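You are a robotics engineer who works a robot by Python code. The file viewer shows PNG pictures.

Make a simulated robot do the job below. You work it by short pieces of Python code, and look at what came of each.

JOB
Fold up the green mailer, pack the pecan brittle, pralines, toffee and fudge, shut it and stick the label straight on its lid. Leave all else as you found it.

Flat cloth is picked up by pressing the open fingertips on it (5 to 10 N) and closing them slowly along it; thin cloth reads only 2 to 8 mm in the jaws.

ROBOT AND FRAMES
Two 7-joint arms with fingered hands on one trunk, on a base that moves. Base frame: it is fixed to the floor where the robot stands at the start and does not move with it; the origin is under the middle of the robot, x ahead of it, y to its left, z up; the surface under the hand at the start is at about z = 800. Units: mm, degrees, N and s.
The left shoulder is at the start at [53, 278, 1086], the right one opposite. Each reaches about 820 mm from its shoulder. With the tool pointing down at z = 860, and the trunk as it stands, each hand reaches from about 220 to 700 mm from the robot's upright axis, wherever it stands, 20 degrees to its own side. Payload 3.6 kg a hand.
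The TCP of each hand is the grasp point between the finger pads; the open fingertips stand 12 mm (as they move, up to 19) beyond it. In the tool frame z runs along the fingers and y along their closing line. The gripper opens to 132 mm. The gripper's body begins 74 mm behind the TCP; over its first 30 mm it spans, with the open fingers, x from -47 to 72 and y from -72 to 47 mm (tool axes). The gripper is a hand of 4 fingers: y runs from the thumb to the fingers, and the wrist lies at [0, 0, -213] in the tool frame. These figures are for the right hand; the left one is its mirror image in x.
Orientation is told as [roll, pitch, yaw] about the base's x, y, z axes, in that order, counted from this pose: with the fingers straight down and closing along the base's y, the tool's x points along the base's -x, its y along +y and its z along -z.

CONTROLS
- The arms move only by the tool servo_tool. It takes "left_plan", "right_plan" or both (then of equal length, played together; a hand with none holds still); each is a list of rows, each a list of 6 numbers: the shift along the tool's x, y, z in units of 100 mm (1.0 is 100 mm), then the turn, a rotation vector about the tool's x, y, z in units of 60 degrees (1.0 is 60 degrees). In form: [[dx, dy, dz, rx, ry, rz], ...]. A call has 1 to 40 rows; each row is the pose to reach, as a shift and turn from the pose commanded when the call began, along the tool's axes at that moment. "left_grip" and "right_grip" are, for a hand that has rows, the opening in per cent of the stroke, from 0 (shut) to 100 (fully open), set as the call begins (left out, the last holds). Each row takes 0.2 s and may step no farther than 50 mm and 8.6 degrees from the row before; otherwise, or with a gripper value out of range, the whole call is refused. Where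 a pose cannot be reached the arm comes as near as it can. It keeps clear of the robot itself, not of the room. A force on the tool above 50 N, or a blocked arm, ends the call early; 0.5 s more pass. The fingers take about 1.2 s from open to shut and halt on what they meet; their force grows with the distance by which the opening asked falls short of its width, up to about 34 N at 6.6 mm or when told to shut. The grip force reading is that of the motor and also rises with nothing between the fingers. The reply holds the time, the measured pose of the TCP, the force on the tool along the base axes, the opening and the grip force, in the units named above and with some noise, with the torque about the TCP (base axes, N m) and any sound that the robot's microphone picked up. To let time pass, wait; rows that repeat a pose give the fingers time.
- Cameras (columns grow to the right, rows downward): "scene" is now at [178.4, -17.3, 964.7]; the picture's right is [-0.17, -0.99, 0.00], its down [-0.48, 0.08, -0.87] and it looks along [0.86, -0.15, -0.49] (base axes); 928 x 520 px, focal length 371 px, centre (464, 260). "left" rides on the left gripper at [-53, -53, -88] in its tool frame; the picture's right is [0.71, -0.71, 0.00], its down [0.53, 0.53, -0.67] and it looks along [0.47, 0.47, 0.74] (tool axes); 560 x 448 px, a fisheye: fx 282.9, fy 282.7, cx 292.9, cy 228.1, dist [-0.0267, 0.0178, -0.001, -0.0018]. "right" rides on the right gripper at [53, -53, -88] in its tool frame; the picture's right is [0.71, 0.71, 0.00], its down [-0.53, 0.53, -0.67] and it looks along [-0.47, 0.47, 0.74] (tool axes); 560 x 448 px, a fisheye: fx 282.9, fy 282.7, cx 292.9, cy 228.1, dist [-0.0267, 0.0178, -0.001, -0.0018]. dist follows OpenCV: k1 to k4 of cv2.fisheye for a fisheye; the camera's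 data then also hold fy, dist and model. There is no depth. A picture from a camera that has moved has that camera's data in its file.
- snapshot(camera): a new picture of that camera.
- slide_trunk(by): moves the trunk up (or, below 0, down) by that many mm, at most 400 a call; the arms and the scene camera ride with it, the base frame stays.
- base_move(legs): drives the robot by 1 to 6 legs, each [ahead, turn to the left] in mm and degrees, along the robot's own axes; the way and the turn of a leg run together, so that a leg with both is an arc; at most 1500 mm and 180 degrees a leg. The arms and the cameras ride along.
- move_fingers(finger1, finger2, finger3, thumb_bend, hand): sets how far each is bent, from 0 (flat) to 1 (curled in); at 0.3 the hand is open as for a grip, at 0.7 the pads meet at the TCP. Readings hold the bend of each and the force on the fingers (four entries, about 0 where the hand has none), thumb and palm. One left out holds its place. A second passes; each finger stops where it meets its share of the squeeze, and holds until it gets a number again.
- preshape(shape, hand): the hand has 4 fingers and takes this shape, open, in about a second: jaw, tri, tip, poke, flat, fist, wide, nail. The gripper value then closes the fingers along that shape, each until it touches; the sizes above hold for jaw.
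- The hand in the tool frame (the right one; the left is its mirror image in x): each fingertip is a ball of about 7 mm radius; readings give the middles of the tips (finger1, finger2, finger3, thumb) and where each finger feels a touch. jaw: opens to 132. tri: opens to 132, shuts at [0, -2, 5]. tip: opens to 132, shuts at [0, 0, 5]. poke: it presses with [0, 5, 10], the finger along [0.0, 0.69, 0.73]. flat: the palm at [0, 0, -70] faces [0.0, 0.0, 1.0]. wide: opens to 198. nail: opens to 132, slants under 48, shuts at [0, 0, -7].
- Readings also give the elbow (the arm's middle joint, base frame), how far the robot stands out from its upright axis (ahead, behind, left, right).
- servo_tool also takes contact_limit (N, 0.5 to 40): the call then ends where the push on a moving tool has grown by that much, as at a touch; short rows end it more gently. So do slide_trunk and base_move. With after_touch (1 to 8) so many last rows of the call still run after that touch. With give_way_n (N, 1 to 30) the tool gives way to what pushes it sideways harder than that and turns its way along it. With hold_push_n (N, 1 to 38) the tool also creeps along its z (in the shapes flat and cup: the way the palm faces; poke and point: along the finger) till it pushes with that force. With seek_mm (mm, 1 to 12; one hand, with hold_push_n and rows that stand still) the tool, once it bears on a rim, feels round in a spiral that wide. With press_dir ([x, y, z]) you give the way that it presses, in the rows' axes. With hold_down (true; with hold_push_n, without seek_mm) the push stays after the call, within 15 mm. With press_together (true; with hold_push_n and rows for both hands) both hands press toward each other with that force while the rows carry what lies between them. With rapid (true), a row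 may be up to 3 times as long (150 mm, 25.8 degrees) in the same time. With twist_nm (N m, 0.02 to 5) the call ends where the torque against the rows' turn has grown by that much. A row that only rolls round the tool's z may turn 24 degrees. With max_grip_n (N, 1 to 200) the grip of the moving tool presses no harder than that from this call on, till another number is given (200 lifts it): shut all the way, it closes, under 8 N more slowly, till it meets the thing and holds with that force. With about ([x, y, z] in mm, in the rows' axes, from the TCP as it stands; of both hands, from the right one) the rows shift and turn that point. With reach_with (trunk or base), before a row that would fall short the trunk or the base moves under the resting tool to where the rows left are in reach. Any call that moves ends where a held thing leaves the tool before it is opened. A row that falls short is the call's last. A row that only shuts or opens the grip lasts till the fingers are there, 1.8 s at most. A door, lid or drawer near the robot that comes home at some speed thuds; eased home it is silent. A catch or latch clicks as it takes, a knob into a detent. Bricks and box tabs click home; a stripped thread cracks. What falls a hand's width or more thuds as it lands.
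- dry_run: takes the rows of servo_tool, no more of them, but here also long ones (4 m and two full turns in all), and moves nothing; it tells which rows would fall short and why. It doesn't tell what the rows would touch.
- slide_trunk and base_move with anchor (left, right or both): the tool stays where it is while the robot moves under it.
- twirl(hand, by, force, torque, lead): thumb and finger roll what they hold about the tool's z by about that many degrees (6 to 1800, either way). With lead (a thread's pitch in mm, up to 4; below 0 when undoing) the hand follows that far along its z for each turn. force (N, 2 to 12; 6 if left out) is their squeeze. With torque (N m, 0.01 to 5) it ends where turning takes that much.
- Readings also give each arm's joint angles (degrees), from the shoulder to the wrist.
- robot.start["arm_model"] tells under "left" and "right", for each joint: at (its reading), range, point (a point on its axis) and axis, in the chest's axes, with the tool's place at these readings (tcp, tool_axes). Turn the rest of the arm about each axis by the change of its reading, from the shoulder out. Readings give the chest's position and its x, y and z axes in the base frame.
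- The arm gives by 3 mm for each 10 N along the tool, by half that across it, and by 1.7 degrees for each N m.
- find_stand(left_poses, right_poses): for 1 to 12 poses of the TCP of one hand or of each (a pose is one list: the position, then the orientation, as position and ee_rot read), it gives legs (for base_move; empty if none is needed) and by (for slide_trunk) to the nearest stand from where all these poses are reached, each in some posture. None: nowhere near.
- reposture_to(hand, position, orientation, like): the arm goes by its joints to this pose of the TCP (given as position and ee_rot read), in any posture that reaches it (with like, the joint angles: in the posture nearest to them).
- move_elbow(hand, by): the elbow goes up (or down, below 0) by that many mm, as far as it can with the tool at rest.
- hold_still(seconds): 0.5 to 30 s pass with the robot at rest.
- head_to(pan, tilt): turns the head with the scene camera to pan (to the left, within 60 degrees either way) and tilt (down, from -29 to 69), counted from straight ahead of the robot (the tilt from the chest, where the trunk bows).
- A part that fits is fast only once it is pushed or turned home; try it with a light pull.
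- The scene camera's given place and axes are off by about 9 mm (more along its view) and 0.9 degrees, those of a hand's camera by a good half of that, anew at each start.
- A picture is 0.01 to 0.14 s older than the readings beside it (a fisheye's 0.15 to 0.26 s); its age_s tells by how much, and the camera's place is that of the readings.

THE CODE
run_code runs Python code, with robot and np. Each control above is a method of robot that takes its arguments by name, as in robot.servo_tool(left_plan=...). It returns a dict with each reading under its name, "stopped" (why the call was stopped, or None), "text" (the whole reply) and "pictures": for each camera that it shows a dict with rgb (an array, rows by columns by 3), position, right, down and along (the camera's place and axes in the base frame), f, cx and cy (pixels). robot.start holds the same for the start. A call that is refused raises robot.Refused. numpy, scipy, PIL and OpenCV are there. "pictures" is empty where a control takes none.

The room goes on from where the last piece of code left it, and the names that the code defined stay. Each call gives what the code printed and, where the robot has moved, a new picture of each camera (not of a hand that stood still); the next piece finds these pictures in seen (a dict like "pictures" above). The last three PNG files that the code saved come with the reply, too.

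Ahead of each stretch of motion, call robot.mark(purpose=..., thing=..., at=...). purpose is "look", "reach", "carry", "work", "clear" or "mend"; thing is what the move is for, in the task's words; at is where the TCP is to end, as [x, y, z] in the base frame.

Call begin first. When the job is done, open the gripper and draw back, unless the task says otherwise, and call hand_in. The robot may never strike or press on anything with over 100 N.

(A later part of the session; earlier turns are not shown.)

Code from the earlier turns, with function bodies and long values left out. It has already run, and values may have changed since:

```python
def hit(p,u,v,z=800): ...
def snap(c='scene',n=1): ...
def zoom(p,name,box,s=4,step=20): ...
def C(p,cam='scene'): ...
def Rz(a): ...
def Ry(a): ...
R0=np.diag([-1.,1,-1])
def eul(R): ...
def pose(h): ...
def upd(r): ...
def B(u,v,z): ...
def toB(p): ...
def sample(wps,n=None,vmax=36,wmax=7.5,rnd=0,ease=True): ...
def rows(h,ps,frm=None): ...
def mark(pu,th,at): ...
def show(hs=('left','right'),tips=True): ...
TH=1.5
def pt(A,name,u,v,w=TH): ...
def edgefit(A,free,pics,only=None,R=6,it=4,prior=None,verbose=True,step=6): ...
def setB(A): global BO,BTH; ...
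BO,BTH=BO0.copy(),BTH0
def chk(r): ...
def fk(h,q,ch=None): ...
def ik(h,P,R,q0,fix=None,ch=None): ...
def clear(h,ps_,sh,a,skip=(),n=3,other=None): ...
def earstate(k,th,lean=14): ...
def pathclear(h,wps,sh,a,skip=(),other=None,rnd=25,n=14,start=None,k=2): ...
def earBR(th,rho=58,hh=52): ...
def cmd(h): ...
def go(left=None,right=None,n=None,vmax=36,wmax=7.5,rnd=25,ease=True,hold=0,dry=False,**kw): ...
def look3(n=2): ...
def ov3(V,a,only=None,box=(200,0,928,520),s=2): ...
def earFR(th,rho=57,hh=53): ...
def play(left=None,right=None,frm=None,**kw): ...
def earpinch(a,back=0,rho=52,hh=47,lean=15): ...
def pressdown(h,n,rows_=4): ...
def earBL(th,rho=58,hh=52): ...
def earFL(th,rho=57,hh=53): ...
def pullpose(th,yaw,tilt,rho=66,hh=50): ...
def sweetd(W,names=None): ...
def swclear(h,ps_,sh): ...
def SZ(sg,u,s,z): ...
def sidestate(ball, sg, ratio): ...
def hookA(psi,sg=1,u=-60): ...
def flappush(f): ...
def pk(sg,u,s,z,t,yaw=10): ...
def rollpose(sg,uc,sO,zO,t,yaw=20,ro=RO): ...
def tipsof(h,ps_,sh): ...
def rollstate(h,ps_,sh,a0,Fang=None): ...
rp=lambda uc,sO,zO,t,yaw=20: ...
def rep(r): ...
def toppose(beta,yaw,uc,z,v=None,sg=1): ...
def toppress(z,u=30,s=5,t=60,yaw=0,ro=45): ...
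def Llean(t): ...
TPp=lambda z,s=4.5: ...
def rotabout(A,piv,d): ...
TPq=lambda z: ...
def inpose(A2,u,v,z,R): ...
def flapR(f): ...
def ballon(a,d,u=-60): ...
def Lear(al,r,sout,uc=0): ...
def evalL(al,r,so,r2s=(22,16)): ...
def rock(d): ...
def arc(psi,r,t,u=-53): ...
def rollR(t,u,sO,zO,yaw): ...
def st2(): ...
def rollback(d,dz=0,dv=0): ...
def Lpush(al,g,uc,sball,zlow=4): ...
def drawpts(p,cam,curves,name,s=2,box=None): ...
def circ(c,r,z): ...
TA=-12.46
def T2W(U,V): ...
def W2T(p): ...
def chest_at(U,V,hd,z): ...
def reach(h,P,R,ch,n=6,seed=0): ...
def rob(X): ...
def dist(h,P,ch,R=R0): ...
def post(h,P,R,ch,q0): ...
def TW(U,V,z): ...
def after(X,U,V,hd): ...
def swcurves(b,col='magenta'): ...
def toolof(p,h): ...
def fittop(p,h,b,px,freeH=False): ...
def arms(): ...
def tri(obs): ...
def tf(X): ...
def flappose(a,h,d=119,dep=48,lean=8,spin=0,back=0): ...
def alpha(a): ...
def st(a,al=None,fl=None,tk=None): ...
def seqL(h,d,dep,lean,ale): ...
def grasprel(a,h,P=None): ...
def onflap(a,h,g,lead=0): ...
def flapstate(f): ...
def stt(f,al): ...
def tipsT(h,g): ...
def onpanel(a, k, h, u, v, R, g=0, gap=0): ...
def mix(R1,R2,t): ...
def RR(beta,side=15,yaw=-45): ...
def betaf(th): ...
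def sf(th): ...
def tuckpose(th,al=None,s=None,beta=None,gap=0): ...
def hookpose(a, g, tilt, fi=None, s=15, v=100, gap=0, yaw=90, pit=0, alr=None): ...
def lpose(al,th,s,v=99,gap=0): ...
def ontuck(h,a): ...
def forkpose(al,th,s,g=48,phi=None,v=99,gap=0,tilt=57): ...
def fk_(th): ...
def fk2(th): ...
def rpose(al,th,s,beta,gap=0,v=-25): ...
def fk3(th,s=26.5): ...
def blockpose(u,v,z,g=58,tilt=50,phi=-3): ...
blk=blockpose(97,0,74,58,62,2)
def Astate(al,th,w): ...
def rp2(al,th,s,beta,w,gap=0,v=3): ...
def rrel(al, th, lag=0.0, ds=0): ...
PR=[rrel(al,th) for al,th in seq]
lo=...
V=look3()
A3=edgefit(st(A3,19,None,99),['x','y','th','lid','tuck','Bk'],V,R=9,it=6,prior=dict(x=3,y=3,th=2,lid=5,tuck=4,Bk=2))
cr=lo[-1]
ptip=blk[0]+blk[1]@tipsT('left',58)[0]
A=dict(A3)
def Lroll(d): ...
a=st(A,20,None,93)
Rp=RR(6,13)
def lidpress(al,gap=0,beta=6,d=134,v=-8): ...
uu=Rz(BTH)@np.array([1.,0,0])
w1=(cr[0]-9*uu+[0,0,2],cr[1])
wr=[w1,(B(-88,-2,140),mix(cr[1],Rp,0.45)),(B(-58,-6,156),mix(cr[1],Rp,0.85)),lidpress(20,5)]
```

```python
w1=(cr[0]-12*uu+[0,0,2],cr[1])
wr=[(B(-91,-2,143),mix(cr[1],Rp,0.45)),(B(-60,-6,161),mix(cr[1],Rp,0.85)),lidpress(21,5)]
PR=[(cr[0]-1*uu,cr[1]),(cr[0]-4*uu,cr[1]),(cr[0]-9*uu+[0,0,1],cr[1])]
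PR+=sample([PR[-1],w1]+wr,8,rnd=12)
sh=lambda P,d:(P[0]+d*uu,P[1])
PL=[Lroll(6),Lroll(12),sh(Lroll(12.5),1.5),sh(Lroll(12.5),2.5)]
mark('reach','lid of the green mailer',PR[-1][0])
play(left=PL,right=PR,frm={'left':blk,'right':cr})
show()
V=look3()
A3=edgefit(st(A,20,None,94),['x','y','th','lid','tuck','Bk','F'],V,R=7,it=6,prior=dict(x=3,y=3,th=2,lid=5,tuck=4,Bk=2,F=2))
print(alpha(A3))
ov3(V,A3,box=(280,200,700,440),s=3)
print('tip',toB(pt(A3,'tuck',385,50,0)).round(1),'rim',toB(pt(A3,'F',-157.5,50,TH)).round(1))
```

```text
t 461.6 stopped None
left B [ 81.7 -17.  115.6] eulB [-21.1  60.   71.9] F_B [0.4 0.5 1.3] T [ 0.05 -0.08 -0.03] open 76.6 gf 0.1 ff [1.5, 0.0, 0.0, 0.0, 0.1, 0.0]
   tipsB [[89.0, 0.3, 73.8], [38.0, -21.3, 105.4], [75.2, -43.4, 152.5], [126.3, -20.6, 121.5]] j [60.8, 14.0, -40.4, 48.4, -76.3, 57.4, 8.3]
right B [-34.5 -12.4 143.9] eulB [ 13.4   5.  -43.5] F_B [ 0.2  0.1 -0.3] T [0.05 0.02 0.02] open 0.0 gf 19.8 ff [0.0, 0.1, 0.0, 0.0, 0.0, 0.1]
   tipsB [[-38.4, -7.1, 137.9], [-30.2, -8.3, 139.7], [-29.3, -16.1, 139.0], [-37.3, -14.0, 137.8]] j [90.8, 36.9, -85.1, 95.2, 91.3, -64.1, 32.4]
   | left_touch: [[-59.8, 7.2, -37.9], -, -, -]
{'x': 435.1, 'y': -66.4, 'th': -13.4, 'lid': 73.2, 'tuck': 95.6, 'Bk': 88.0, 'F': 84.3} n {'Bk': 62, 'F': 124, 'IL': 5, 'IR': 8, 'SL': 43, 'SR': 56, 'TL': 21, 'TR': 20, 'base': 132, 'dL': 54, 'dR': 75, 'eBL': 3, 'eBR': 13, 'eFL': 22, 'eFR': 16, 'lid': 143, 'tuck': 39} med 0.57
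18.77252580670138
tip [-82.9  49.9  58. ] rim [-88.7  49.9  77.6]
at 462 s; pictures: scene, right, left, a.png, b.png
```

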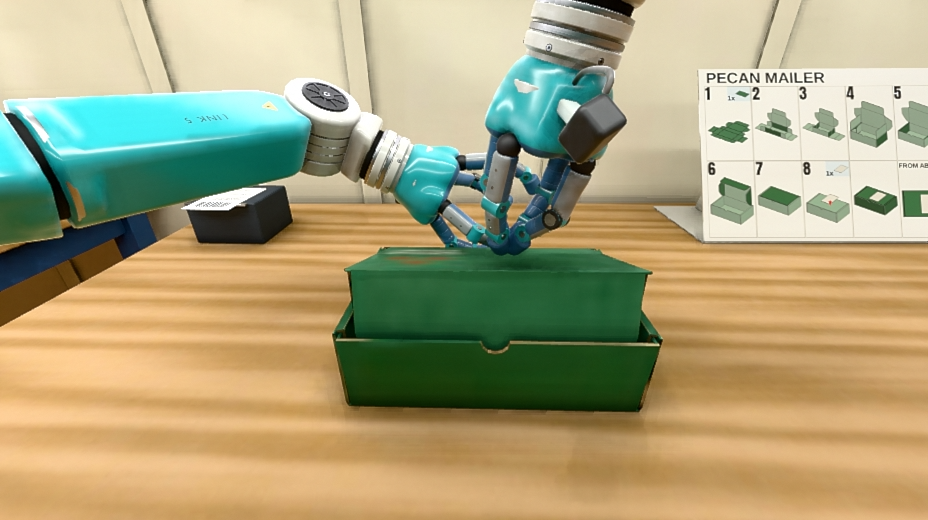

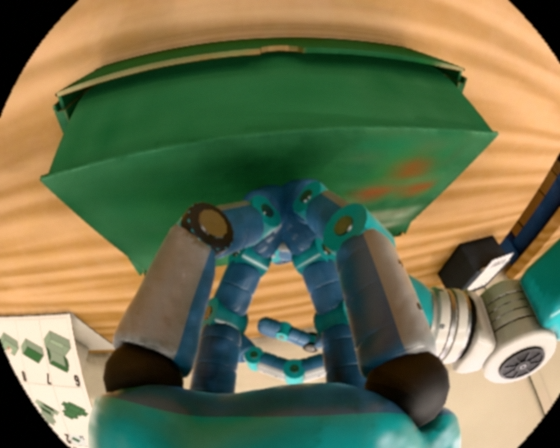

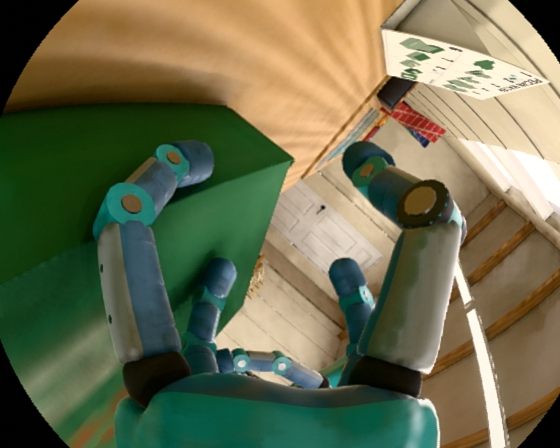

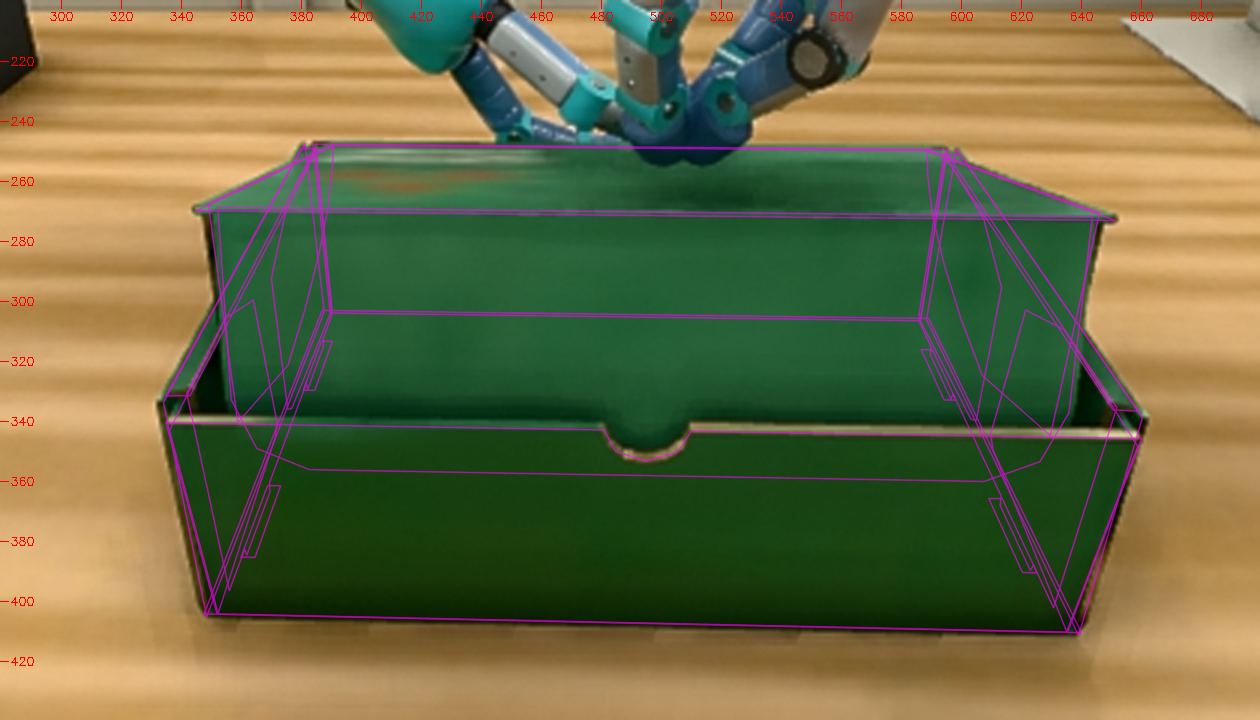

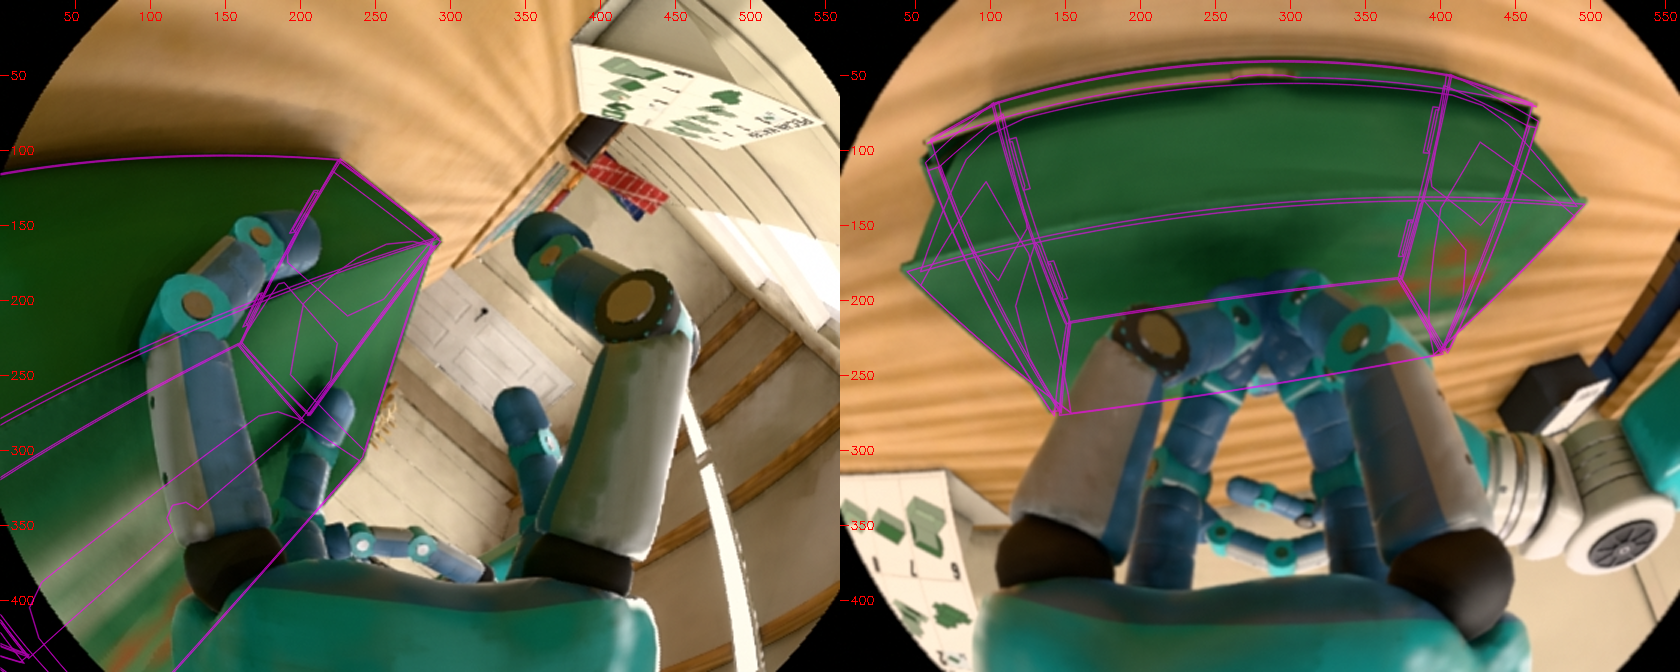

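```python
cr=PR[-1]; clh=PL[-1]
A=dict(A3); setB(A)
PR=[lidpress(al,0,b_,d_) for al,b_,d_ in((19.5,5.5,134),(16,5,134),(12,4,133.6),(8,3,133.3),(5,2,133),(3.3,1.5,133))]
mark('work','lid of the green mailer',lidpress(0)[0])
chk(play(right=PR,frm={'right':cr}))
show(['right'])
P2=[lidpress(al,0,1,132.7) for al in(1.8,0.3,-1.2,-2.7,-4)]
r=play(right=P2,frm={'right':PR[-1]},contact_limit=9)
show()
V=look3()
A3=edgefit(st(A,0,None,85),['x','y','th','lid','Bk','F'],V,R=6,it=6,prior=dict(x=3,y=3,th=2,lid=3,tuck=4,Bk=2,F=2))
print(alpha(A3))
ov3(V,A3,box=(280,200,700,440),s=3)
```

```text
t 463.3 stopped None
right B [-47.3 -10.7 100.5] eulB [ 10.4   7.9 -44.1] F_B [-0.   0.1  3. ] T [ 0.01  0.02 -0.02] open 0.0 gf 18.5 ff [0.1, 0.0, 0.0, 0.0, 0.0, 0.0]
   tipsB [[-51.5, -5.4, 94.8], [-44.6, -6.4, 95.3], [-42.6, -14.5, 94.8], [-50.5, -12.3, 94.6]] j [86.2, 34.6, -86.4, 93.3, 90.9, -62.7, 32.0]
   | left_touch: [[-60.7, 7.2, -37.7], -, -, -]
t 464.9 stopped stopped in row 5 (right hand): the force on the tool changed by as much as was asked; the commanded pose now lies on the row's line, as far along as the tool got
left B [ 83.5 -16.  115.8] eulB [-21.2  59.9  72. ] F_B [ 1.1 -1.3  0.8] T [ 0.01 -0.04 -0.03] open 76.1 gf 0.0 ff [1.1, 0.0, 0.1, 0.0, 0.0, 0.0]
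   tipsB [[90.5, 1.2, 76.1], [39.8, -20.4, 105.6], [77.0, -42.4, 152.7], [128.1, -19.4, 121.8]] j [60.8, 14.0, -40.4, 48.4, -76.3, 57.4, 8.3]
right B [-48.1 -10.9  92.2] eulB [ 10.    8.4 -44.2] F_B [ 0.1 -0.2  2.8] T [-0.    0.01 -0.05] open 0.0 gf 20.0 ff [0.0, 0.1, 0.1, 0.0, 0.0, 0.1]
   tipsB [[-52.3, -5.6, 86.6], [-45.1, -6.7, 88.5], [-43.6, -14.1, 86.3], [-51.4, -12.5, 86.3]] j [85.2, 34.0, -86.5, 92.4, 90.6, -62.5, 31.4]
   | left_touch: [[-59.6, 6.5, -38.3], -, -, -] | stopped in row 5 (right hand): the force on the tool changed by as much as was asked; the commanded pose now lies on the row's line, as far along as the tool got
{'x': 435.0, 'y': -66.4, 'th': -13.5, 'lid': 89.3, 'Bk': 90.1, 'F': 84.1} n {'Bk': 70, 'F': 188, 'IL': 10, 'IR': 22, 'SL': 75, 'SR': 101, 'TL': 49, 'TR': 63, 'base': 121, 'dL': 2, 'dR': 20, 'eBL': 2, 'eBR': 13, 'eFL': 24, 'eFR': 24, 'lid': 54, 'tuck': 84} med 0.63
0.5604805341633892
at 465 s; pictures: scene, right, a.png, b.png
```

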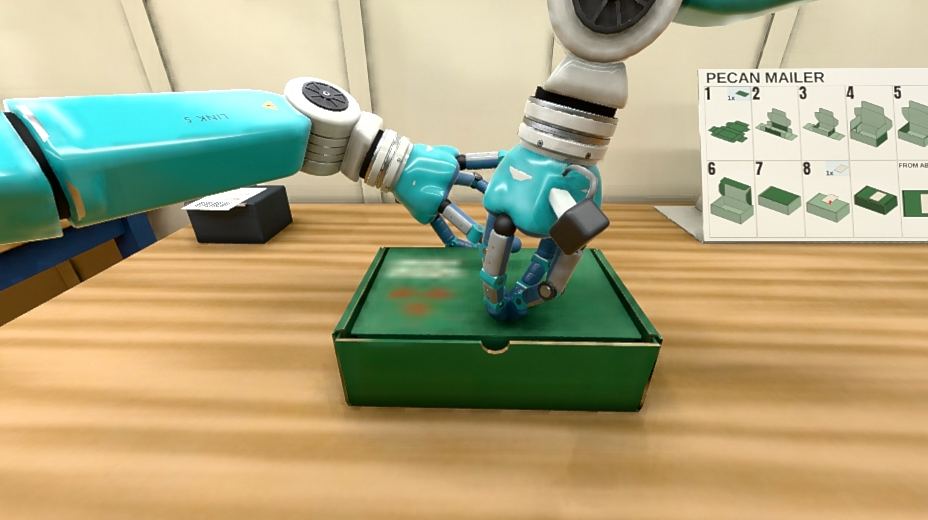

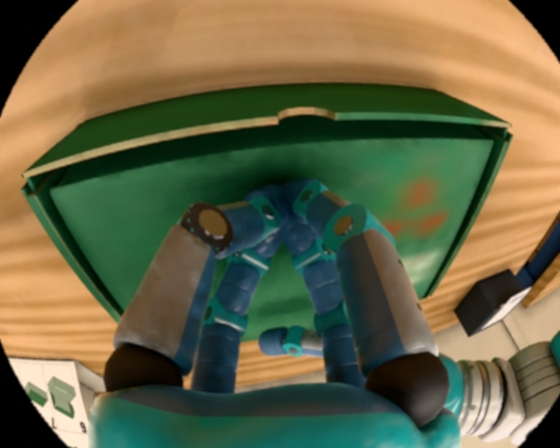

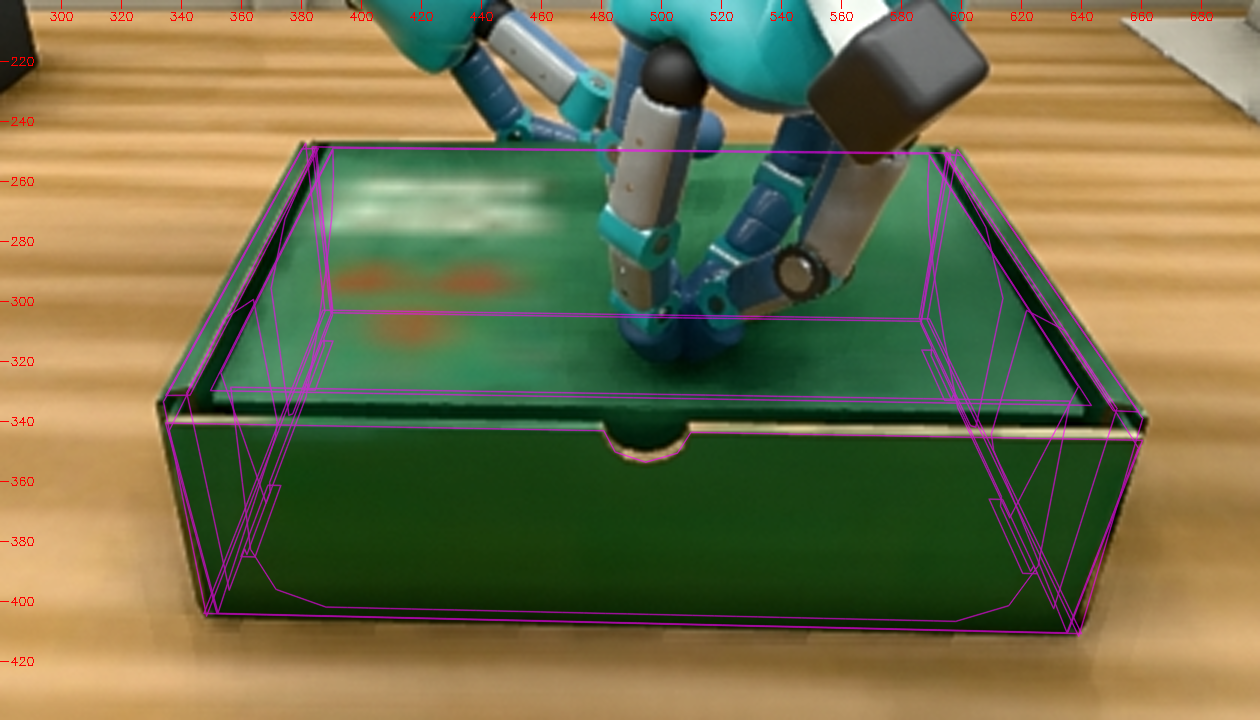

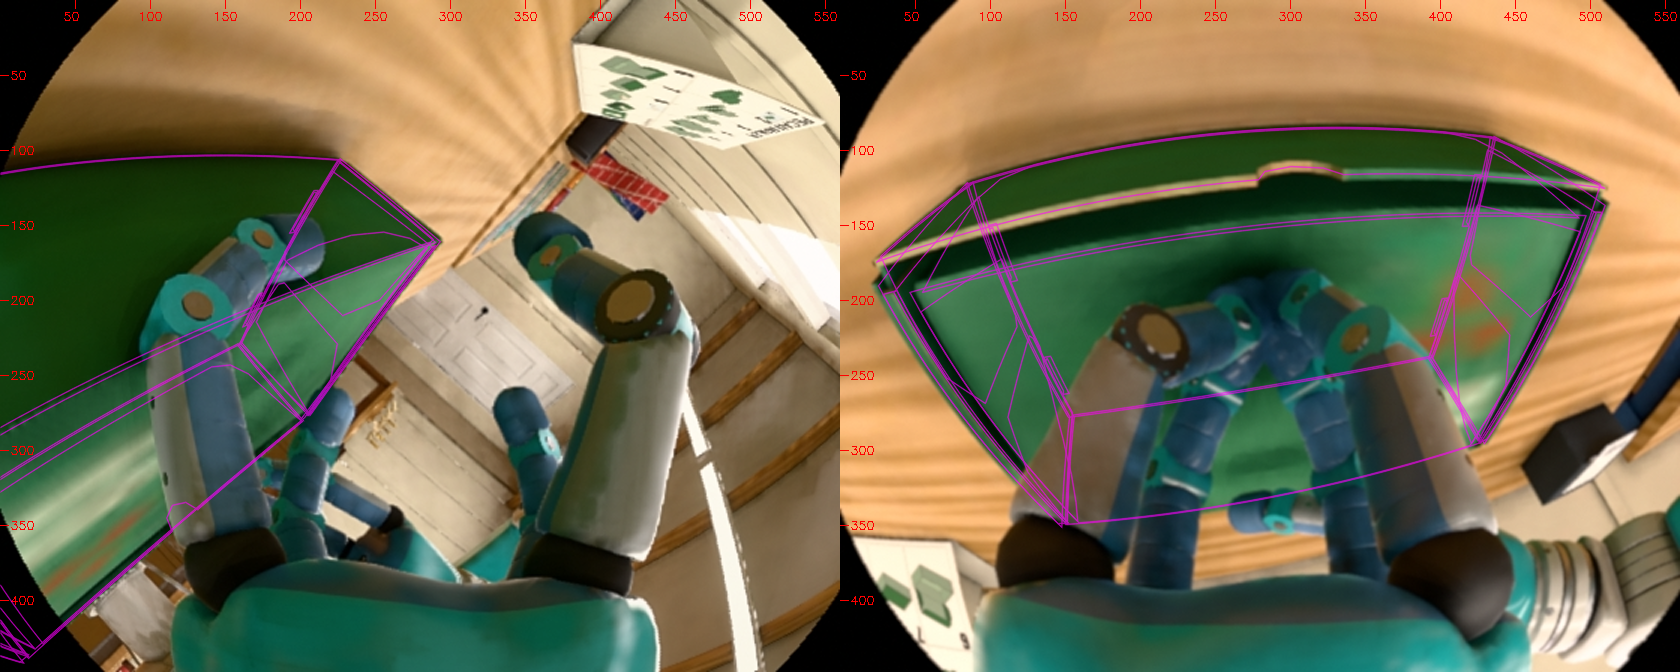

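```python
A=dict(A3); setB(A)
ps=snap('scene',3)
LAB=np.array([*T2W(516.5,414),875.5,TA-1.5,117,77])
def labc(L,i,j): return np.array([L[0],L[1],L[2]])+Rz(L[3])@np.array([i*L[4]/2,j*L[5]/2,0])
def labcurve(L): 
    c=[labc(L,*x) for x in((-1,-1),(1,-1),(1,1),(-1,1),(-1,-1))]
    return [(np.concatenate([np.linspace(a,b,10) for a,b in zip(c[:-1],c[1:])]),'magenta')]
drawpts(ps,'scene',labcurve(LAB),'a.png',s=8,box=(170,170,310,255))
def labpose(L,back=0,up=0,p=0,psi=0,inset=11):
    R=Rz(L[3]+psi)@Ry(-90+p)@Rz(45)@R0
    P=labc(L,-1,0)+Rz(L[3])@np.array([inset-back,0,up])
    return (P-R@np.array([0,0,5.]),R)
print(toB(labpose(LAB)[0]).round(0))
q0=np.array([40,40,-50,60,-90,-30,0.])
for p,psi in[(0,0),(0,8),(8,8),(15,8)]:
    P=labpose(LAB,p=p,psi=psi); q,e=ik('left',*P,q0); print(p,psi,q.round(0),round(e,1),np.linalg.norm(P[0]+P[1]@np.array([0,0,-213])-fk('left',q)[2][1]).round(0))
pre=labpose(LAB,back=60,up=0,psi=5)
w0=(clh[0]+Rz(BTH)@np.array([8,10,45]),clh[1])
wl=[w0,(B(130,230,150),mix(clh[1],pre[1],0.5)),(pre[0]+Rz(BTH)@np.array([-15,-20,15]),pre[1]),pre,labpose(LAB,psi=5)]
print(go(left=wl,dry=True))
```

```text
[228. 437.  76.]
0 0 [  51.   33.  -59.   30. -106.  -27.  -45.] 0.0 595.0
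0 8 [ 48.  32. -51.  35. -86. -27. -72.] 0.0 590.0
8 8 [  48.   36.  -50.   45.  -57.  -20. -100.] 0.0 577.0
15 8 [  41.   15.   12.   49. -164.   15.  -53.] 0.0 571.0
every row is in reach
left fingertips at the last pose, as now bent (base frame): [[769.0, 335.0, 905.0], [769.0, 335.0, 842.0], [759.0, 272.0, 842.0], [759.0, 273.0, 906.0]]
at 465 s; pictures: scene, a.png
```

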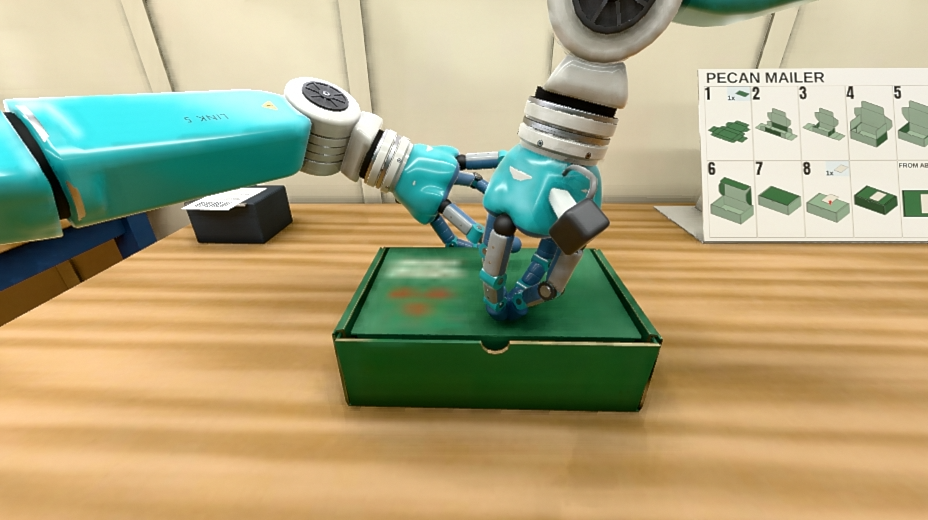

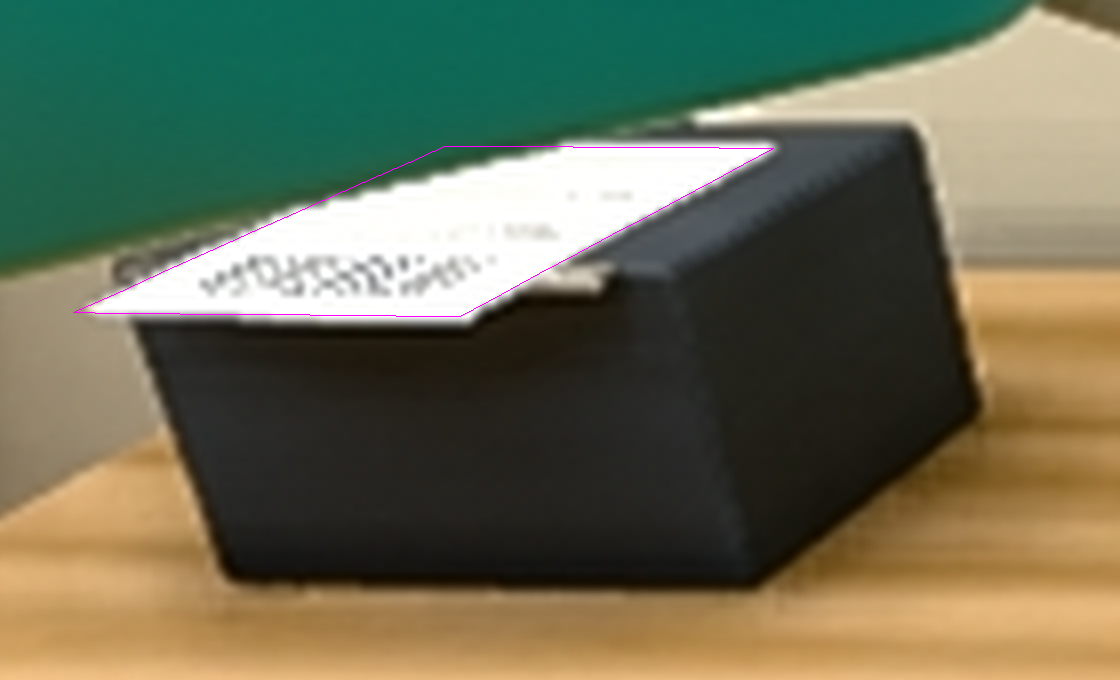

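```python
ZL=78.8
def placepose(p,cu=3,cv=-12,psi=0,inset=11,lift=0):
    # far edge of the label on the lid, near end raised by the pitch p
    far=B(cu+58.5,cv,ZL+lift); Rl=Rz(BTH)@Ry(p)
    P=far+Rl@np.array([-(117-inset),0,0]); R=Rl@Rz(psi)@Ry(-90)@Rz(45)@R0
    return (P-R@np.array([0,0,5.]),R)
for psi in(0,5):
    pre=labpose(LAB,back=55,psi=psi); g_=labpose(LAB,psi=psi)
    wl=[w0,(B(130,230,150),mix(clh[1],pre[1],0.5)),(pre[0]+Rz(BTH)@np.array([-15,-20,15]),pre[1]),pre,g_]
    w2=[labpose(LAB,back=30,up=25,psi=psi),(B(20,250,140),mix(g_[1],placepose(17,psi=psi)[1],0.6)),placepose(17,psi=psi,lift=25),placepose(17,psi=psi)]
    ps_=sample([clh]+wl,18,rnd=25,ease=False)+sample([g_]+w2,16,rnd=25,ease=False)
    print(psi,robot.dry_run(left_plan=rows('left',ps_,clh))['text'][:400])
P=placepose(17); print(toB(P[0]).round(0),toB(P[0]+P[1]@np.array([0,0,-213])).round(0))
for q0 in([60,30,-80,120,0,-80,-90],[60,30,-80,120,-160,80,90]):
    q,e=ik('left',*P,np.array(q0,float)); print(q.round(0),round(e,1),toB(fk('left',q)[2][3]).round(0))
print(clear('left',P,0,A,n=3),clear('left',(P[0]+[0,0,6],P[1]),15,A,n=3))
```

```text
0 every row is in reach
left fingertips at the last pose, as now bent (base frame): [[409.0, -41.0, 940.0], [391.0, -36.0, 879.0], [377.0, -98.0, 879.0], [395.0, -103.0, 940.0]]
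5 every row is in reach
left fingertips at the last pose, as now bent (base frame): [[406.0, -41.0, 940.0], [389.0, -36.0, 880.0], [379.0, -99.0, 878.0], [397.0, -103.0, 939.0]]
[-45. -12. 111.] [-248.  -12.  174.]
[  73.    9.  -96.  101.   -3. -103. -113.] 0.0 [-183.  255.  265.]
[  90.    5. -110.  101. -164.  100.   87.] 0.0 [-170.  208.  345.]
[(9.5, 'lid', 'f1l1'), (9.5, 'tuck', 'f2l1'), (11.7, 'F', 'f1l1')] [(9.6, 'lid', 'f1l1'), (9.6, 'tuck', 'f1l1'), (11.5, 'F', 'f1l1')]
at 465 s; pictures: scene
```

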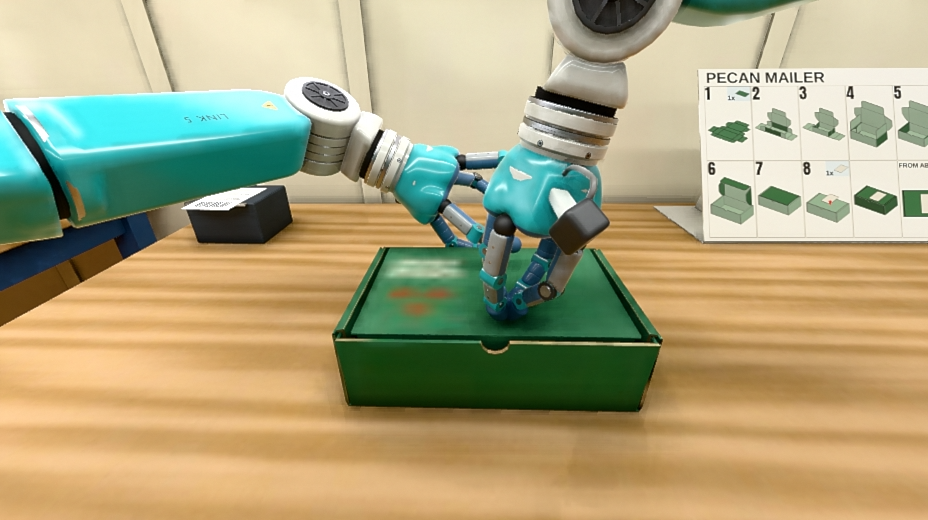

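```python
pre=labpose(LAB,back=52,psi=0)
w0=(clh[0]+Rz(BTH)@np.array([10,12,42]),clh[1])
wl=[w0,(B(125,230,150),mix(clh[1],pre[1],0.5)),(pre[0]+Rz(BTH)@np.array([-12,-25,14]),mix(clh[1],pre[1],0.96)),pre]
pathclear('left',wl,40,A,n=10,rnd=30,start=clh,other=('right',pose('right'),1))
P2=sample([clh]+wl,None,vmax=40,wmax=8,rnd=30); print(len(P2))
print(robot.dry_run(left_plan=rows('left',P2,clh))['text'][:80])
mark('reach','label',labpose(LAB)[0])
play(left=P2,frm={'left':clh},left_grip=30)
show()
pl=snap('left',3); ps=snap('scene',2)
drawpts(pl,'left',labcurve(LAB),'a.png',s=3,box=(100,60,480,330))
zoom(pl,'b.png',(160,60,420,260),s=4)
```

```text
0 [ 97.  20. 156.] [(43.7, 'Bk', 'f0l2'), (43.7, 'lid', 'f0l2')]
  1 [104.  70. 155.] [(52.1, 'lid', 'tip1'), (52.4, 'Bk', 'tip1')]
  2 [110. 120. 154.] [(44.5, 'IL', 'f1l2'), (44.5, 'TL', 'f1l2')]
  3 [117. 169. 152.] [(57.3, 'SL', 'tip1'), (58.3, 'TL', 'tip1')]
  4 [124. 218. 150.] [(90.6, 'SL', 'f2l2'), (91.6, 'TL', 'f2l2')]
  5 [132. 263. 139.] [(97.8, 'table', 'f1l2'), (109.4, 'SL', 'f2l2')]
  6 [141. 305. 125.] [(82.0, 'table', 'f1l2'), (136.7, 'SL', 'f2l1')]
  7 [150. 347. 111.] [(67.4, 'table', 'f1l1'), (171.9, 'SL', 'f2l1')]
  8 [159. 389.  97.] [(52.1, 'table', 'f1l1'), (215.8, 'SL', 'f2l1')]
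  9 [177. 438.  76.] [(15.5, 'table', 'wrist'), (251.6, 'SL', 'wrist')]
19
every row is in reach
left fingertips at the last pose, as now bent (base frame)
t 469.2 stopped None
left B [175.3 437.5  76.3] eulB [-89.9 -45.3  89.8] F_B [ 0.1  0.1 -0.2] T [ 0.01 -0.02 -0.02] open 38.3 gf 0.1 ff [0.0, 0.0, 0.0, 0.0, 0.0, 0.1]
   tipsB [[180.6, 455.4, 95.7], [181.0, 455.8, 57.7], [180.9, 419.6, 58.2], [181.2, 419.3, 94.6]] j [27.9, 28.0, -10.8, 59.3, -148.6, -6.4, -44.9]
right B [-48.3  -9.7  90.6] eulB [ 10.    8.4 -44.1] F_B [-0.6  0.6  2.9] T [ 0.01  0.02 -0.03] open 0.0 gf 20.2 ff [0.0, 0.0, 0.0, 0.1, 0.1, 0.0]
   tipsB [[-52.6, -4.3, 85.0], [-45.3, -5.4, 86.9], [-43.8, -12.8, 84.7], [-51.6, -11.2, 84.7]] j [85.2, 33.9, -86.5, 92.4, 90.6, -62.5, 31.5]
at 469 s; pictures: scene, left, a.png, b.png
```

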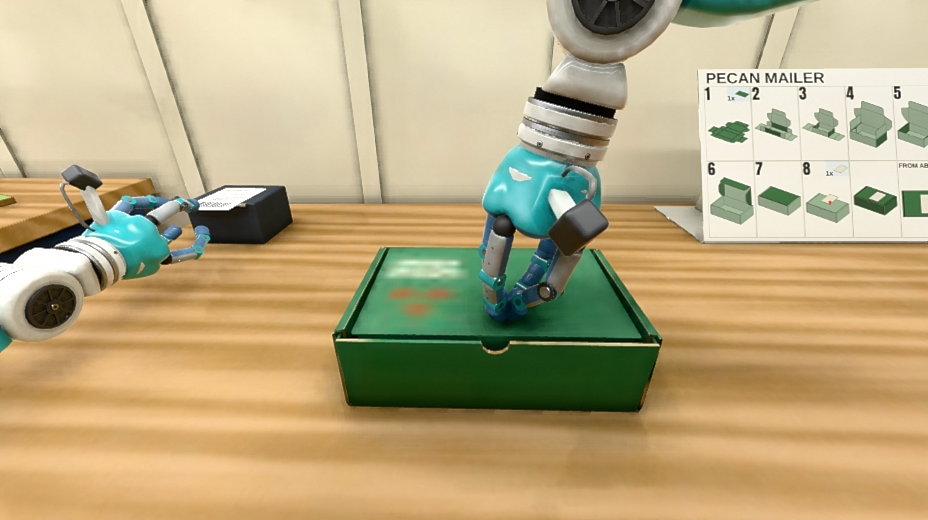

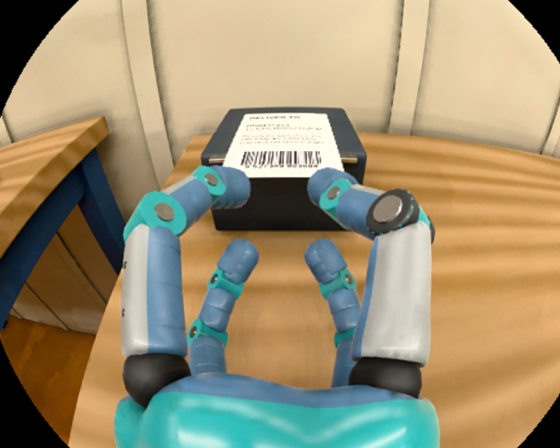

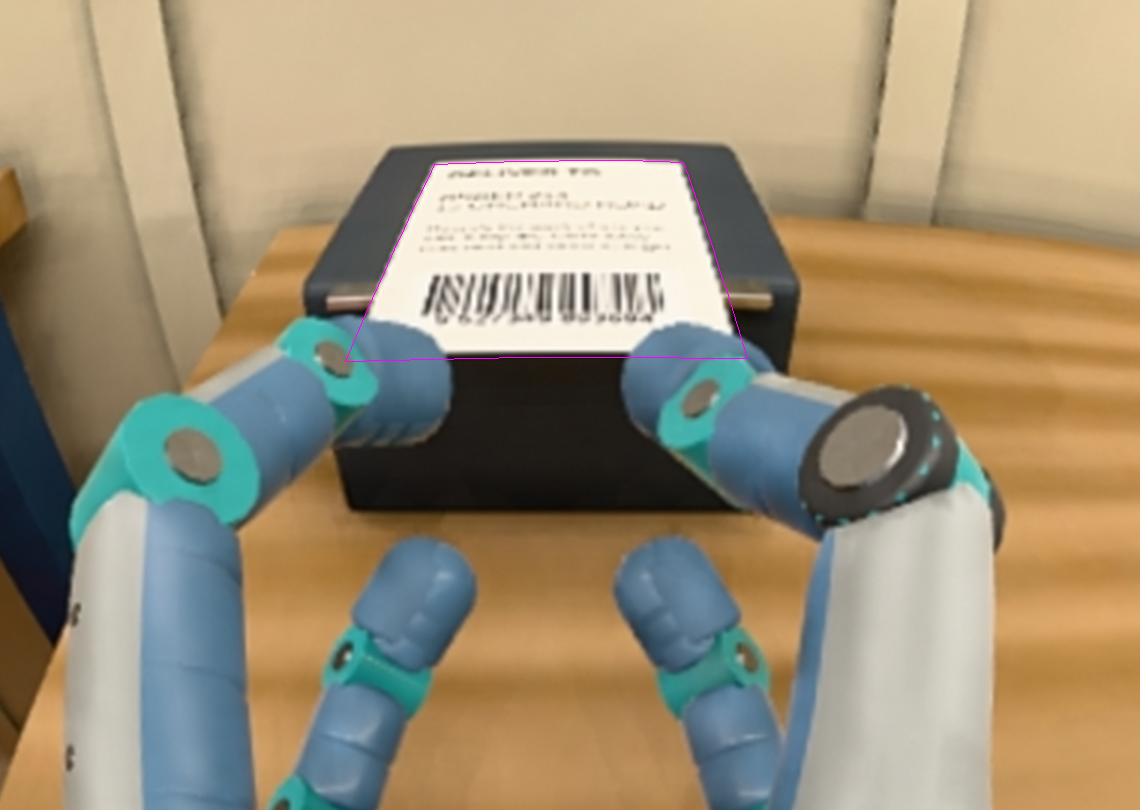

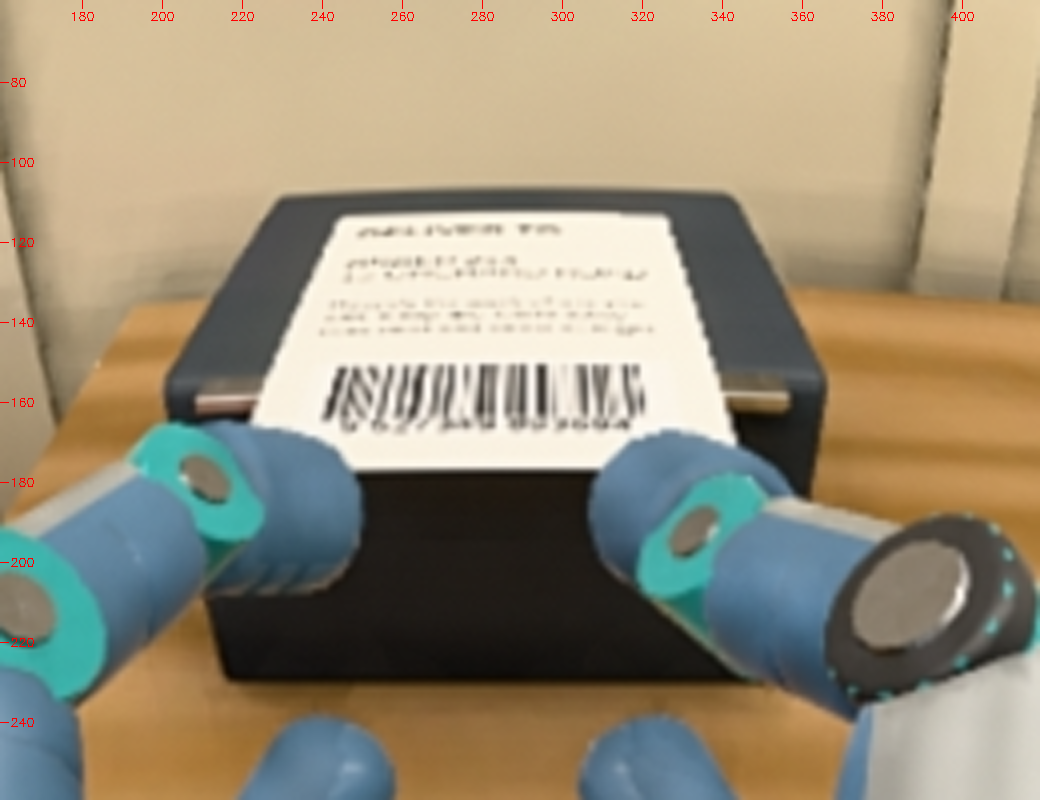

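```python
q=C(pl,'left'); tl=toolof(pl,'left')
def inlab(X,L=LAB): return (Rz(-L[3])@(X-np.array(L[:3]))).round(1)
for nm,px in[('farL',(244.5,113.3)),('farR',(326.5,113.3)),('frontmid',(280,176.7)),('edgeL',(223,163)),('edgeR',(343,166)),('lipL',(212,159)),('lipR',(352,158.5)),('blockL',(203,155)),('blockR',(364,155))]:
    print(nm,inlab(hit(q,px,875.5)) )
print('tool',inlab(tl[0]),inlab(P2[-1][0]),inlab(pose('left')[0]),eul(Rz(-LAB[3])@Ry(0)@tl[1]).round(1))
g_=labpose(LAB,inset=13)
w2=[labpose(LAB,back=30,up=25),(B(20,250,140),mix(g_[1],placepose(17)[1],0.6)),placepose(17,lift=25),placepose(17)]
ps_=sample([pre,g_],4)+sample([g_]+w2,24,rnd=25,ease=False)
print(robot.dry_run(left_plan=rows('left',ps_,pre))['text'][:400])
```

```text
Traceback (most recent call last):
  File "code248", line 4, in <module>
    print(nm,inlab(hit(q,px,875.5)) )
                   ~~~^^^^^^^^^^^^
  File "code5", line 15, in hit
    d=ray(p,u,v); o=np.array(p['position'])
  File "code5", line 4, in ray
    x=(u-p['cx'])/p['f']; y=(v-p['cy'])/p.get('fy',p['f'])
       ~^~~~~~~~
TypeError: unsupported operand type(s) for -: 'tuple' and 'float'
at 469 s; pictures: none, as the robot has not moved
```

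```python
for nm,px in[('farL',(244.5,113.3)),('farR',(326.5,113.3)),('frontmid',(280,176.7)),('edgeL',(223,163)),('edgeR',(343,166)),('lipL',(212,159)),('lipR',(352,158.5)),('blockL',(203,155)),('blockR',(364,155))]:
    print(nm,inlab(hit(q,px[0],px[1],875.5)) )
print('tool',inlab(tl[0]),inlab(P2[-1][0]),inlab(pose('left')[0]))
g_=labpose(LAB,inset=13)
w2=[labpose(LAB,back=30,up=25),(B(20,250,140),mix(g_[1],placepose(17)[1],0.6)),placepose(17,lift=25),placepose(17)]
ps_=sample([pre,g_],4)+sample([g_]+w2,24,rnd=25,ease=False)
print(robot.dry_run(left_plan=rows('left',ps_,pre))['text'][:400])
```

```text
farL [63.5 39.7  0. ]
farR [ 60.7 -37.4   0. ]
frontmid [-55.8   0.9   0. ]
edgeL [-37.2  38.3   0. ]
edgeR [-42.5 -37.2   0. ]
lipL [-30.7  47.4   0. ]
lipR [-32.  -44.8   0. ]
blockL [-23.8  55.8   0. ]
blockR [-26.2 -54.1   0. ]
tool [-104.7   -0.1    0.9] [-104.5   -0.     0. ] [-105.7   -0.3    0.8]
every row is in reach
left fingertips at the last pose, as now bent (base frame): [[402.0, -53.0, 927.0], [392.0, -50.0, 892.0], [384.0, -86.0, 892.0], [395.0, -89.0, 927.0]]
at 469 s; pictures: scene
```

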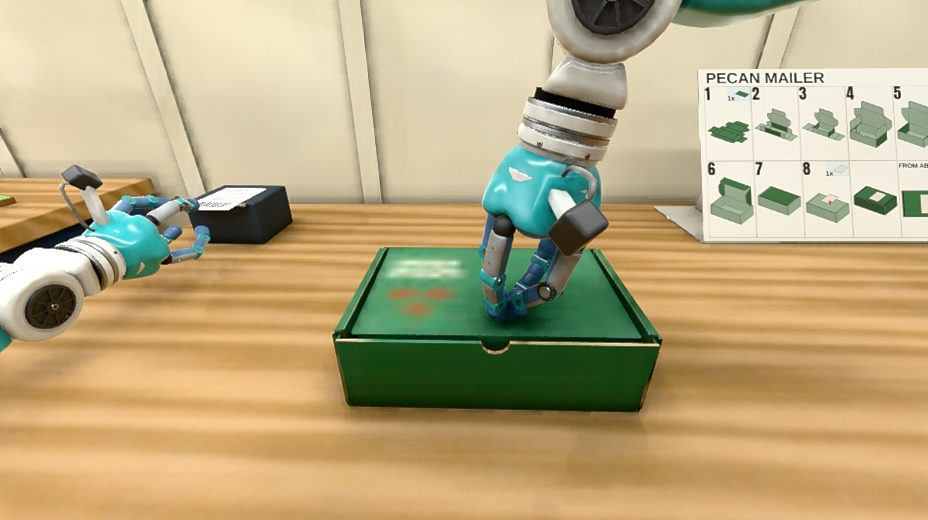

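```python
g_=labpose(LAB,inset=12); g_=(g_[0]+Rz(LAB[3])@np.array([0,0.7,-0.4]),g_[1])
mark('reach','label',g_[0])
chk(play(left=sample([pre,g_],5),frm={'left':pre},left_grip=24))
pl=snap('left',2)
zoom(pl,'a.png',(140,80,440,320),s=3)
chk(upd(robot.servo_tool(left_plan=[[0,0,0,0,0,0]]*2,left_grip=0,max_grip_n=12)))
show(['left'])
pl2=snap('left',2)
zoom(pl2,'b.png',(140,80,440,320),s=3)
```

```text
t 472.4 stopped None
left B [227.9 438.1  77.9] eulB [-89.7 -45.2  89.8] F_B [2.1 0.3 0. ] T [0.04 0.03 0.01] open 1.2 gf 8.7 ff [8.9, 9.0, 9.1, 0.1, 8.9, 0.0]
   tipsB [[232.5, 443.4, 82.8], [232.0, 442.9, 72.8], [232.6, 433.2, 73.1], [232.5, 433.8, 82.6]] j [44.4, 29.4, -29.5, 33.5, -139.1, -18.8, -38.8]
   | left_mean force: [-0.16, 0.18, -0.14] | left_touch: [[-2.5, -0.5, 5.3], [0.0, 3.2, 5.6], [2.9, -0.1, 5.0], [0.6, -4.4, 5.2]] | right_mean force: [-0.17, 0.14, 1.64]
at 472 s; pictures: scene, left, a.png, b.png
```

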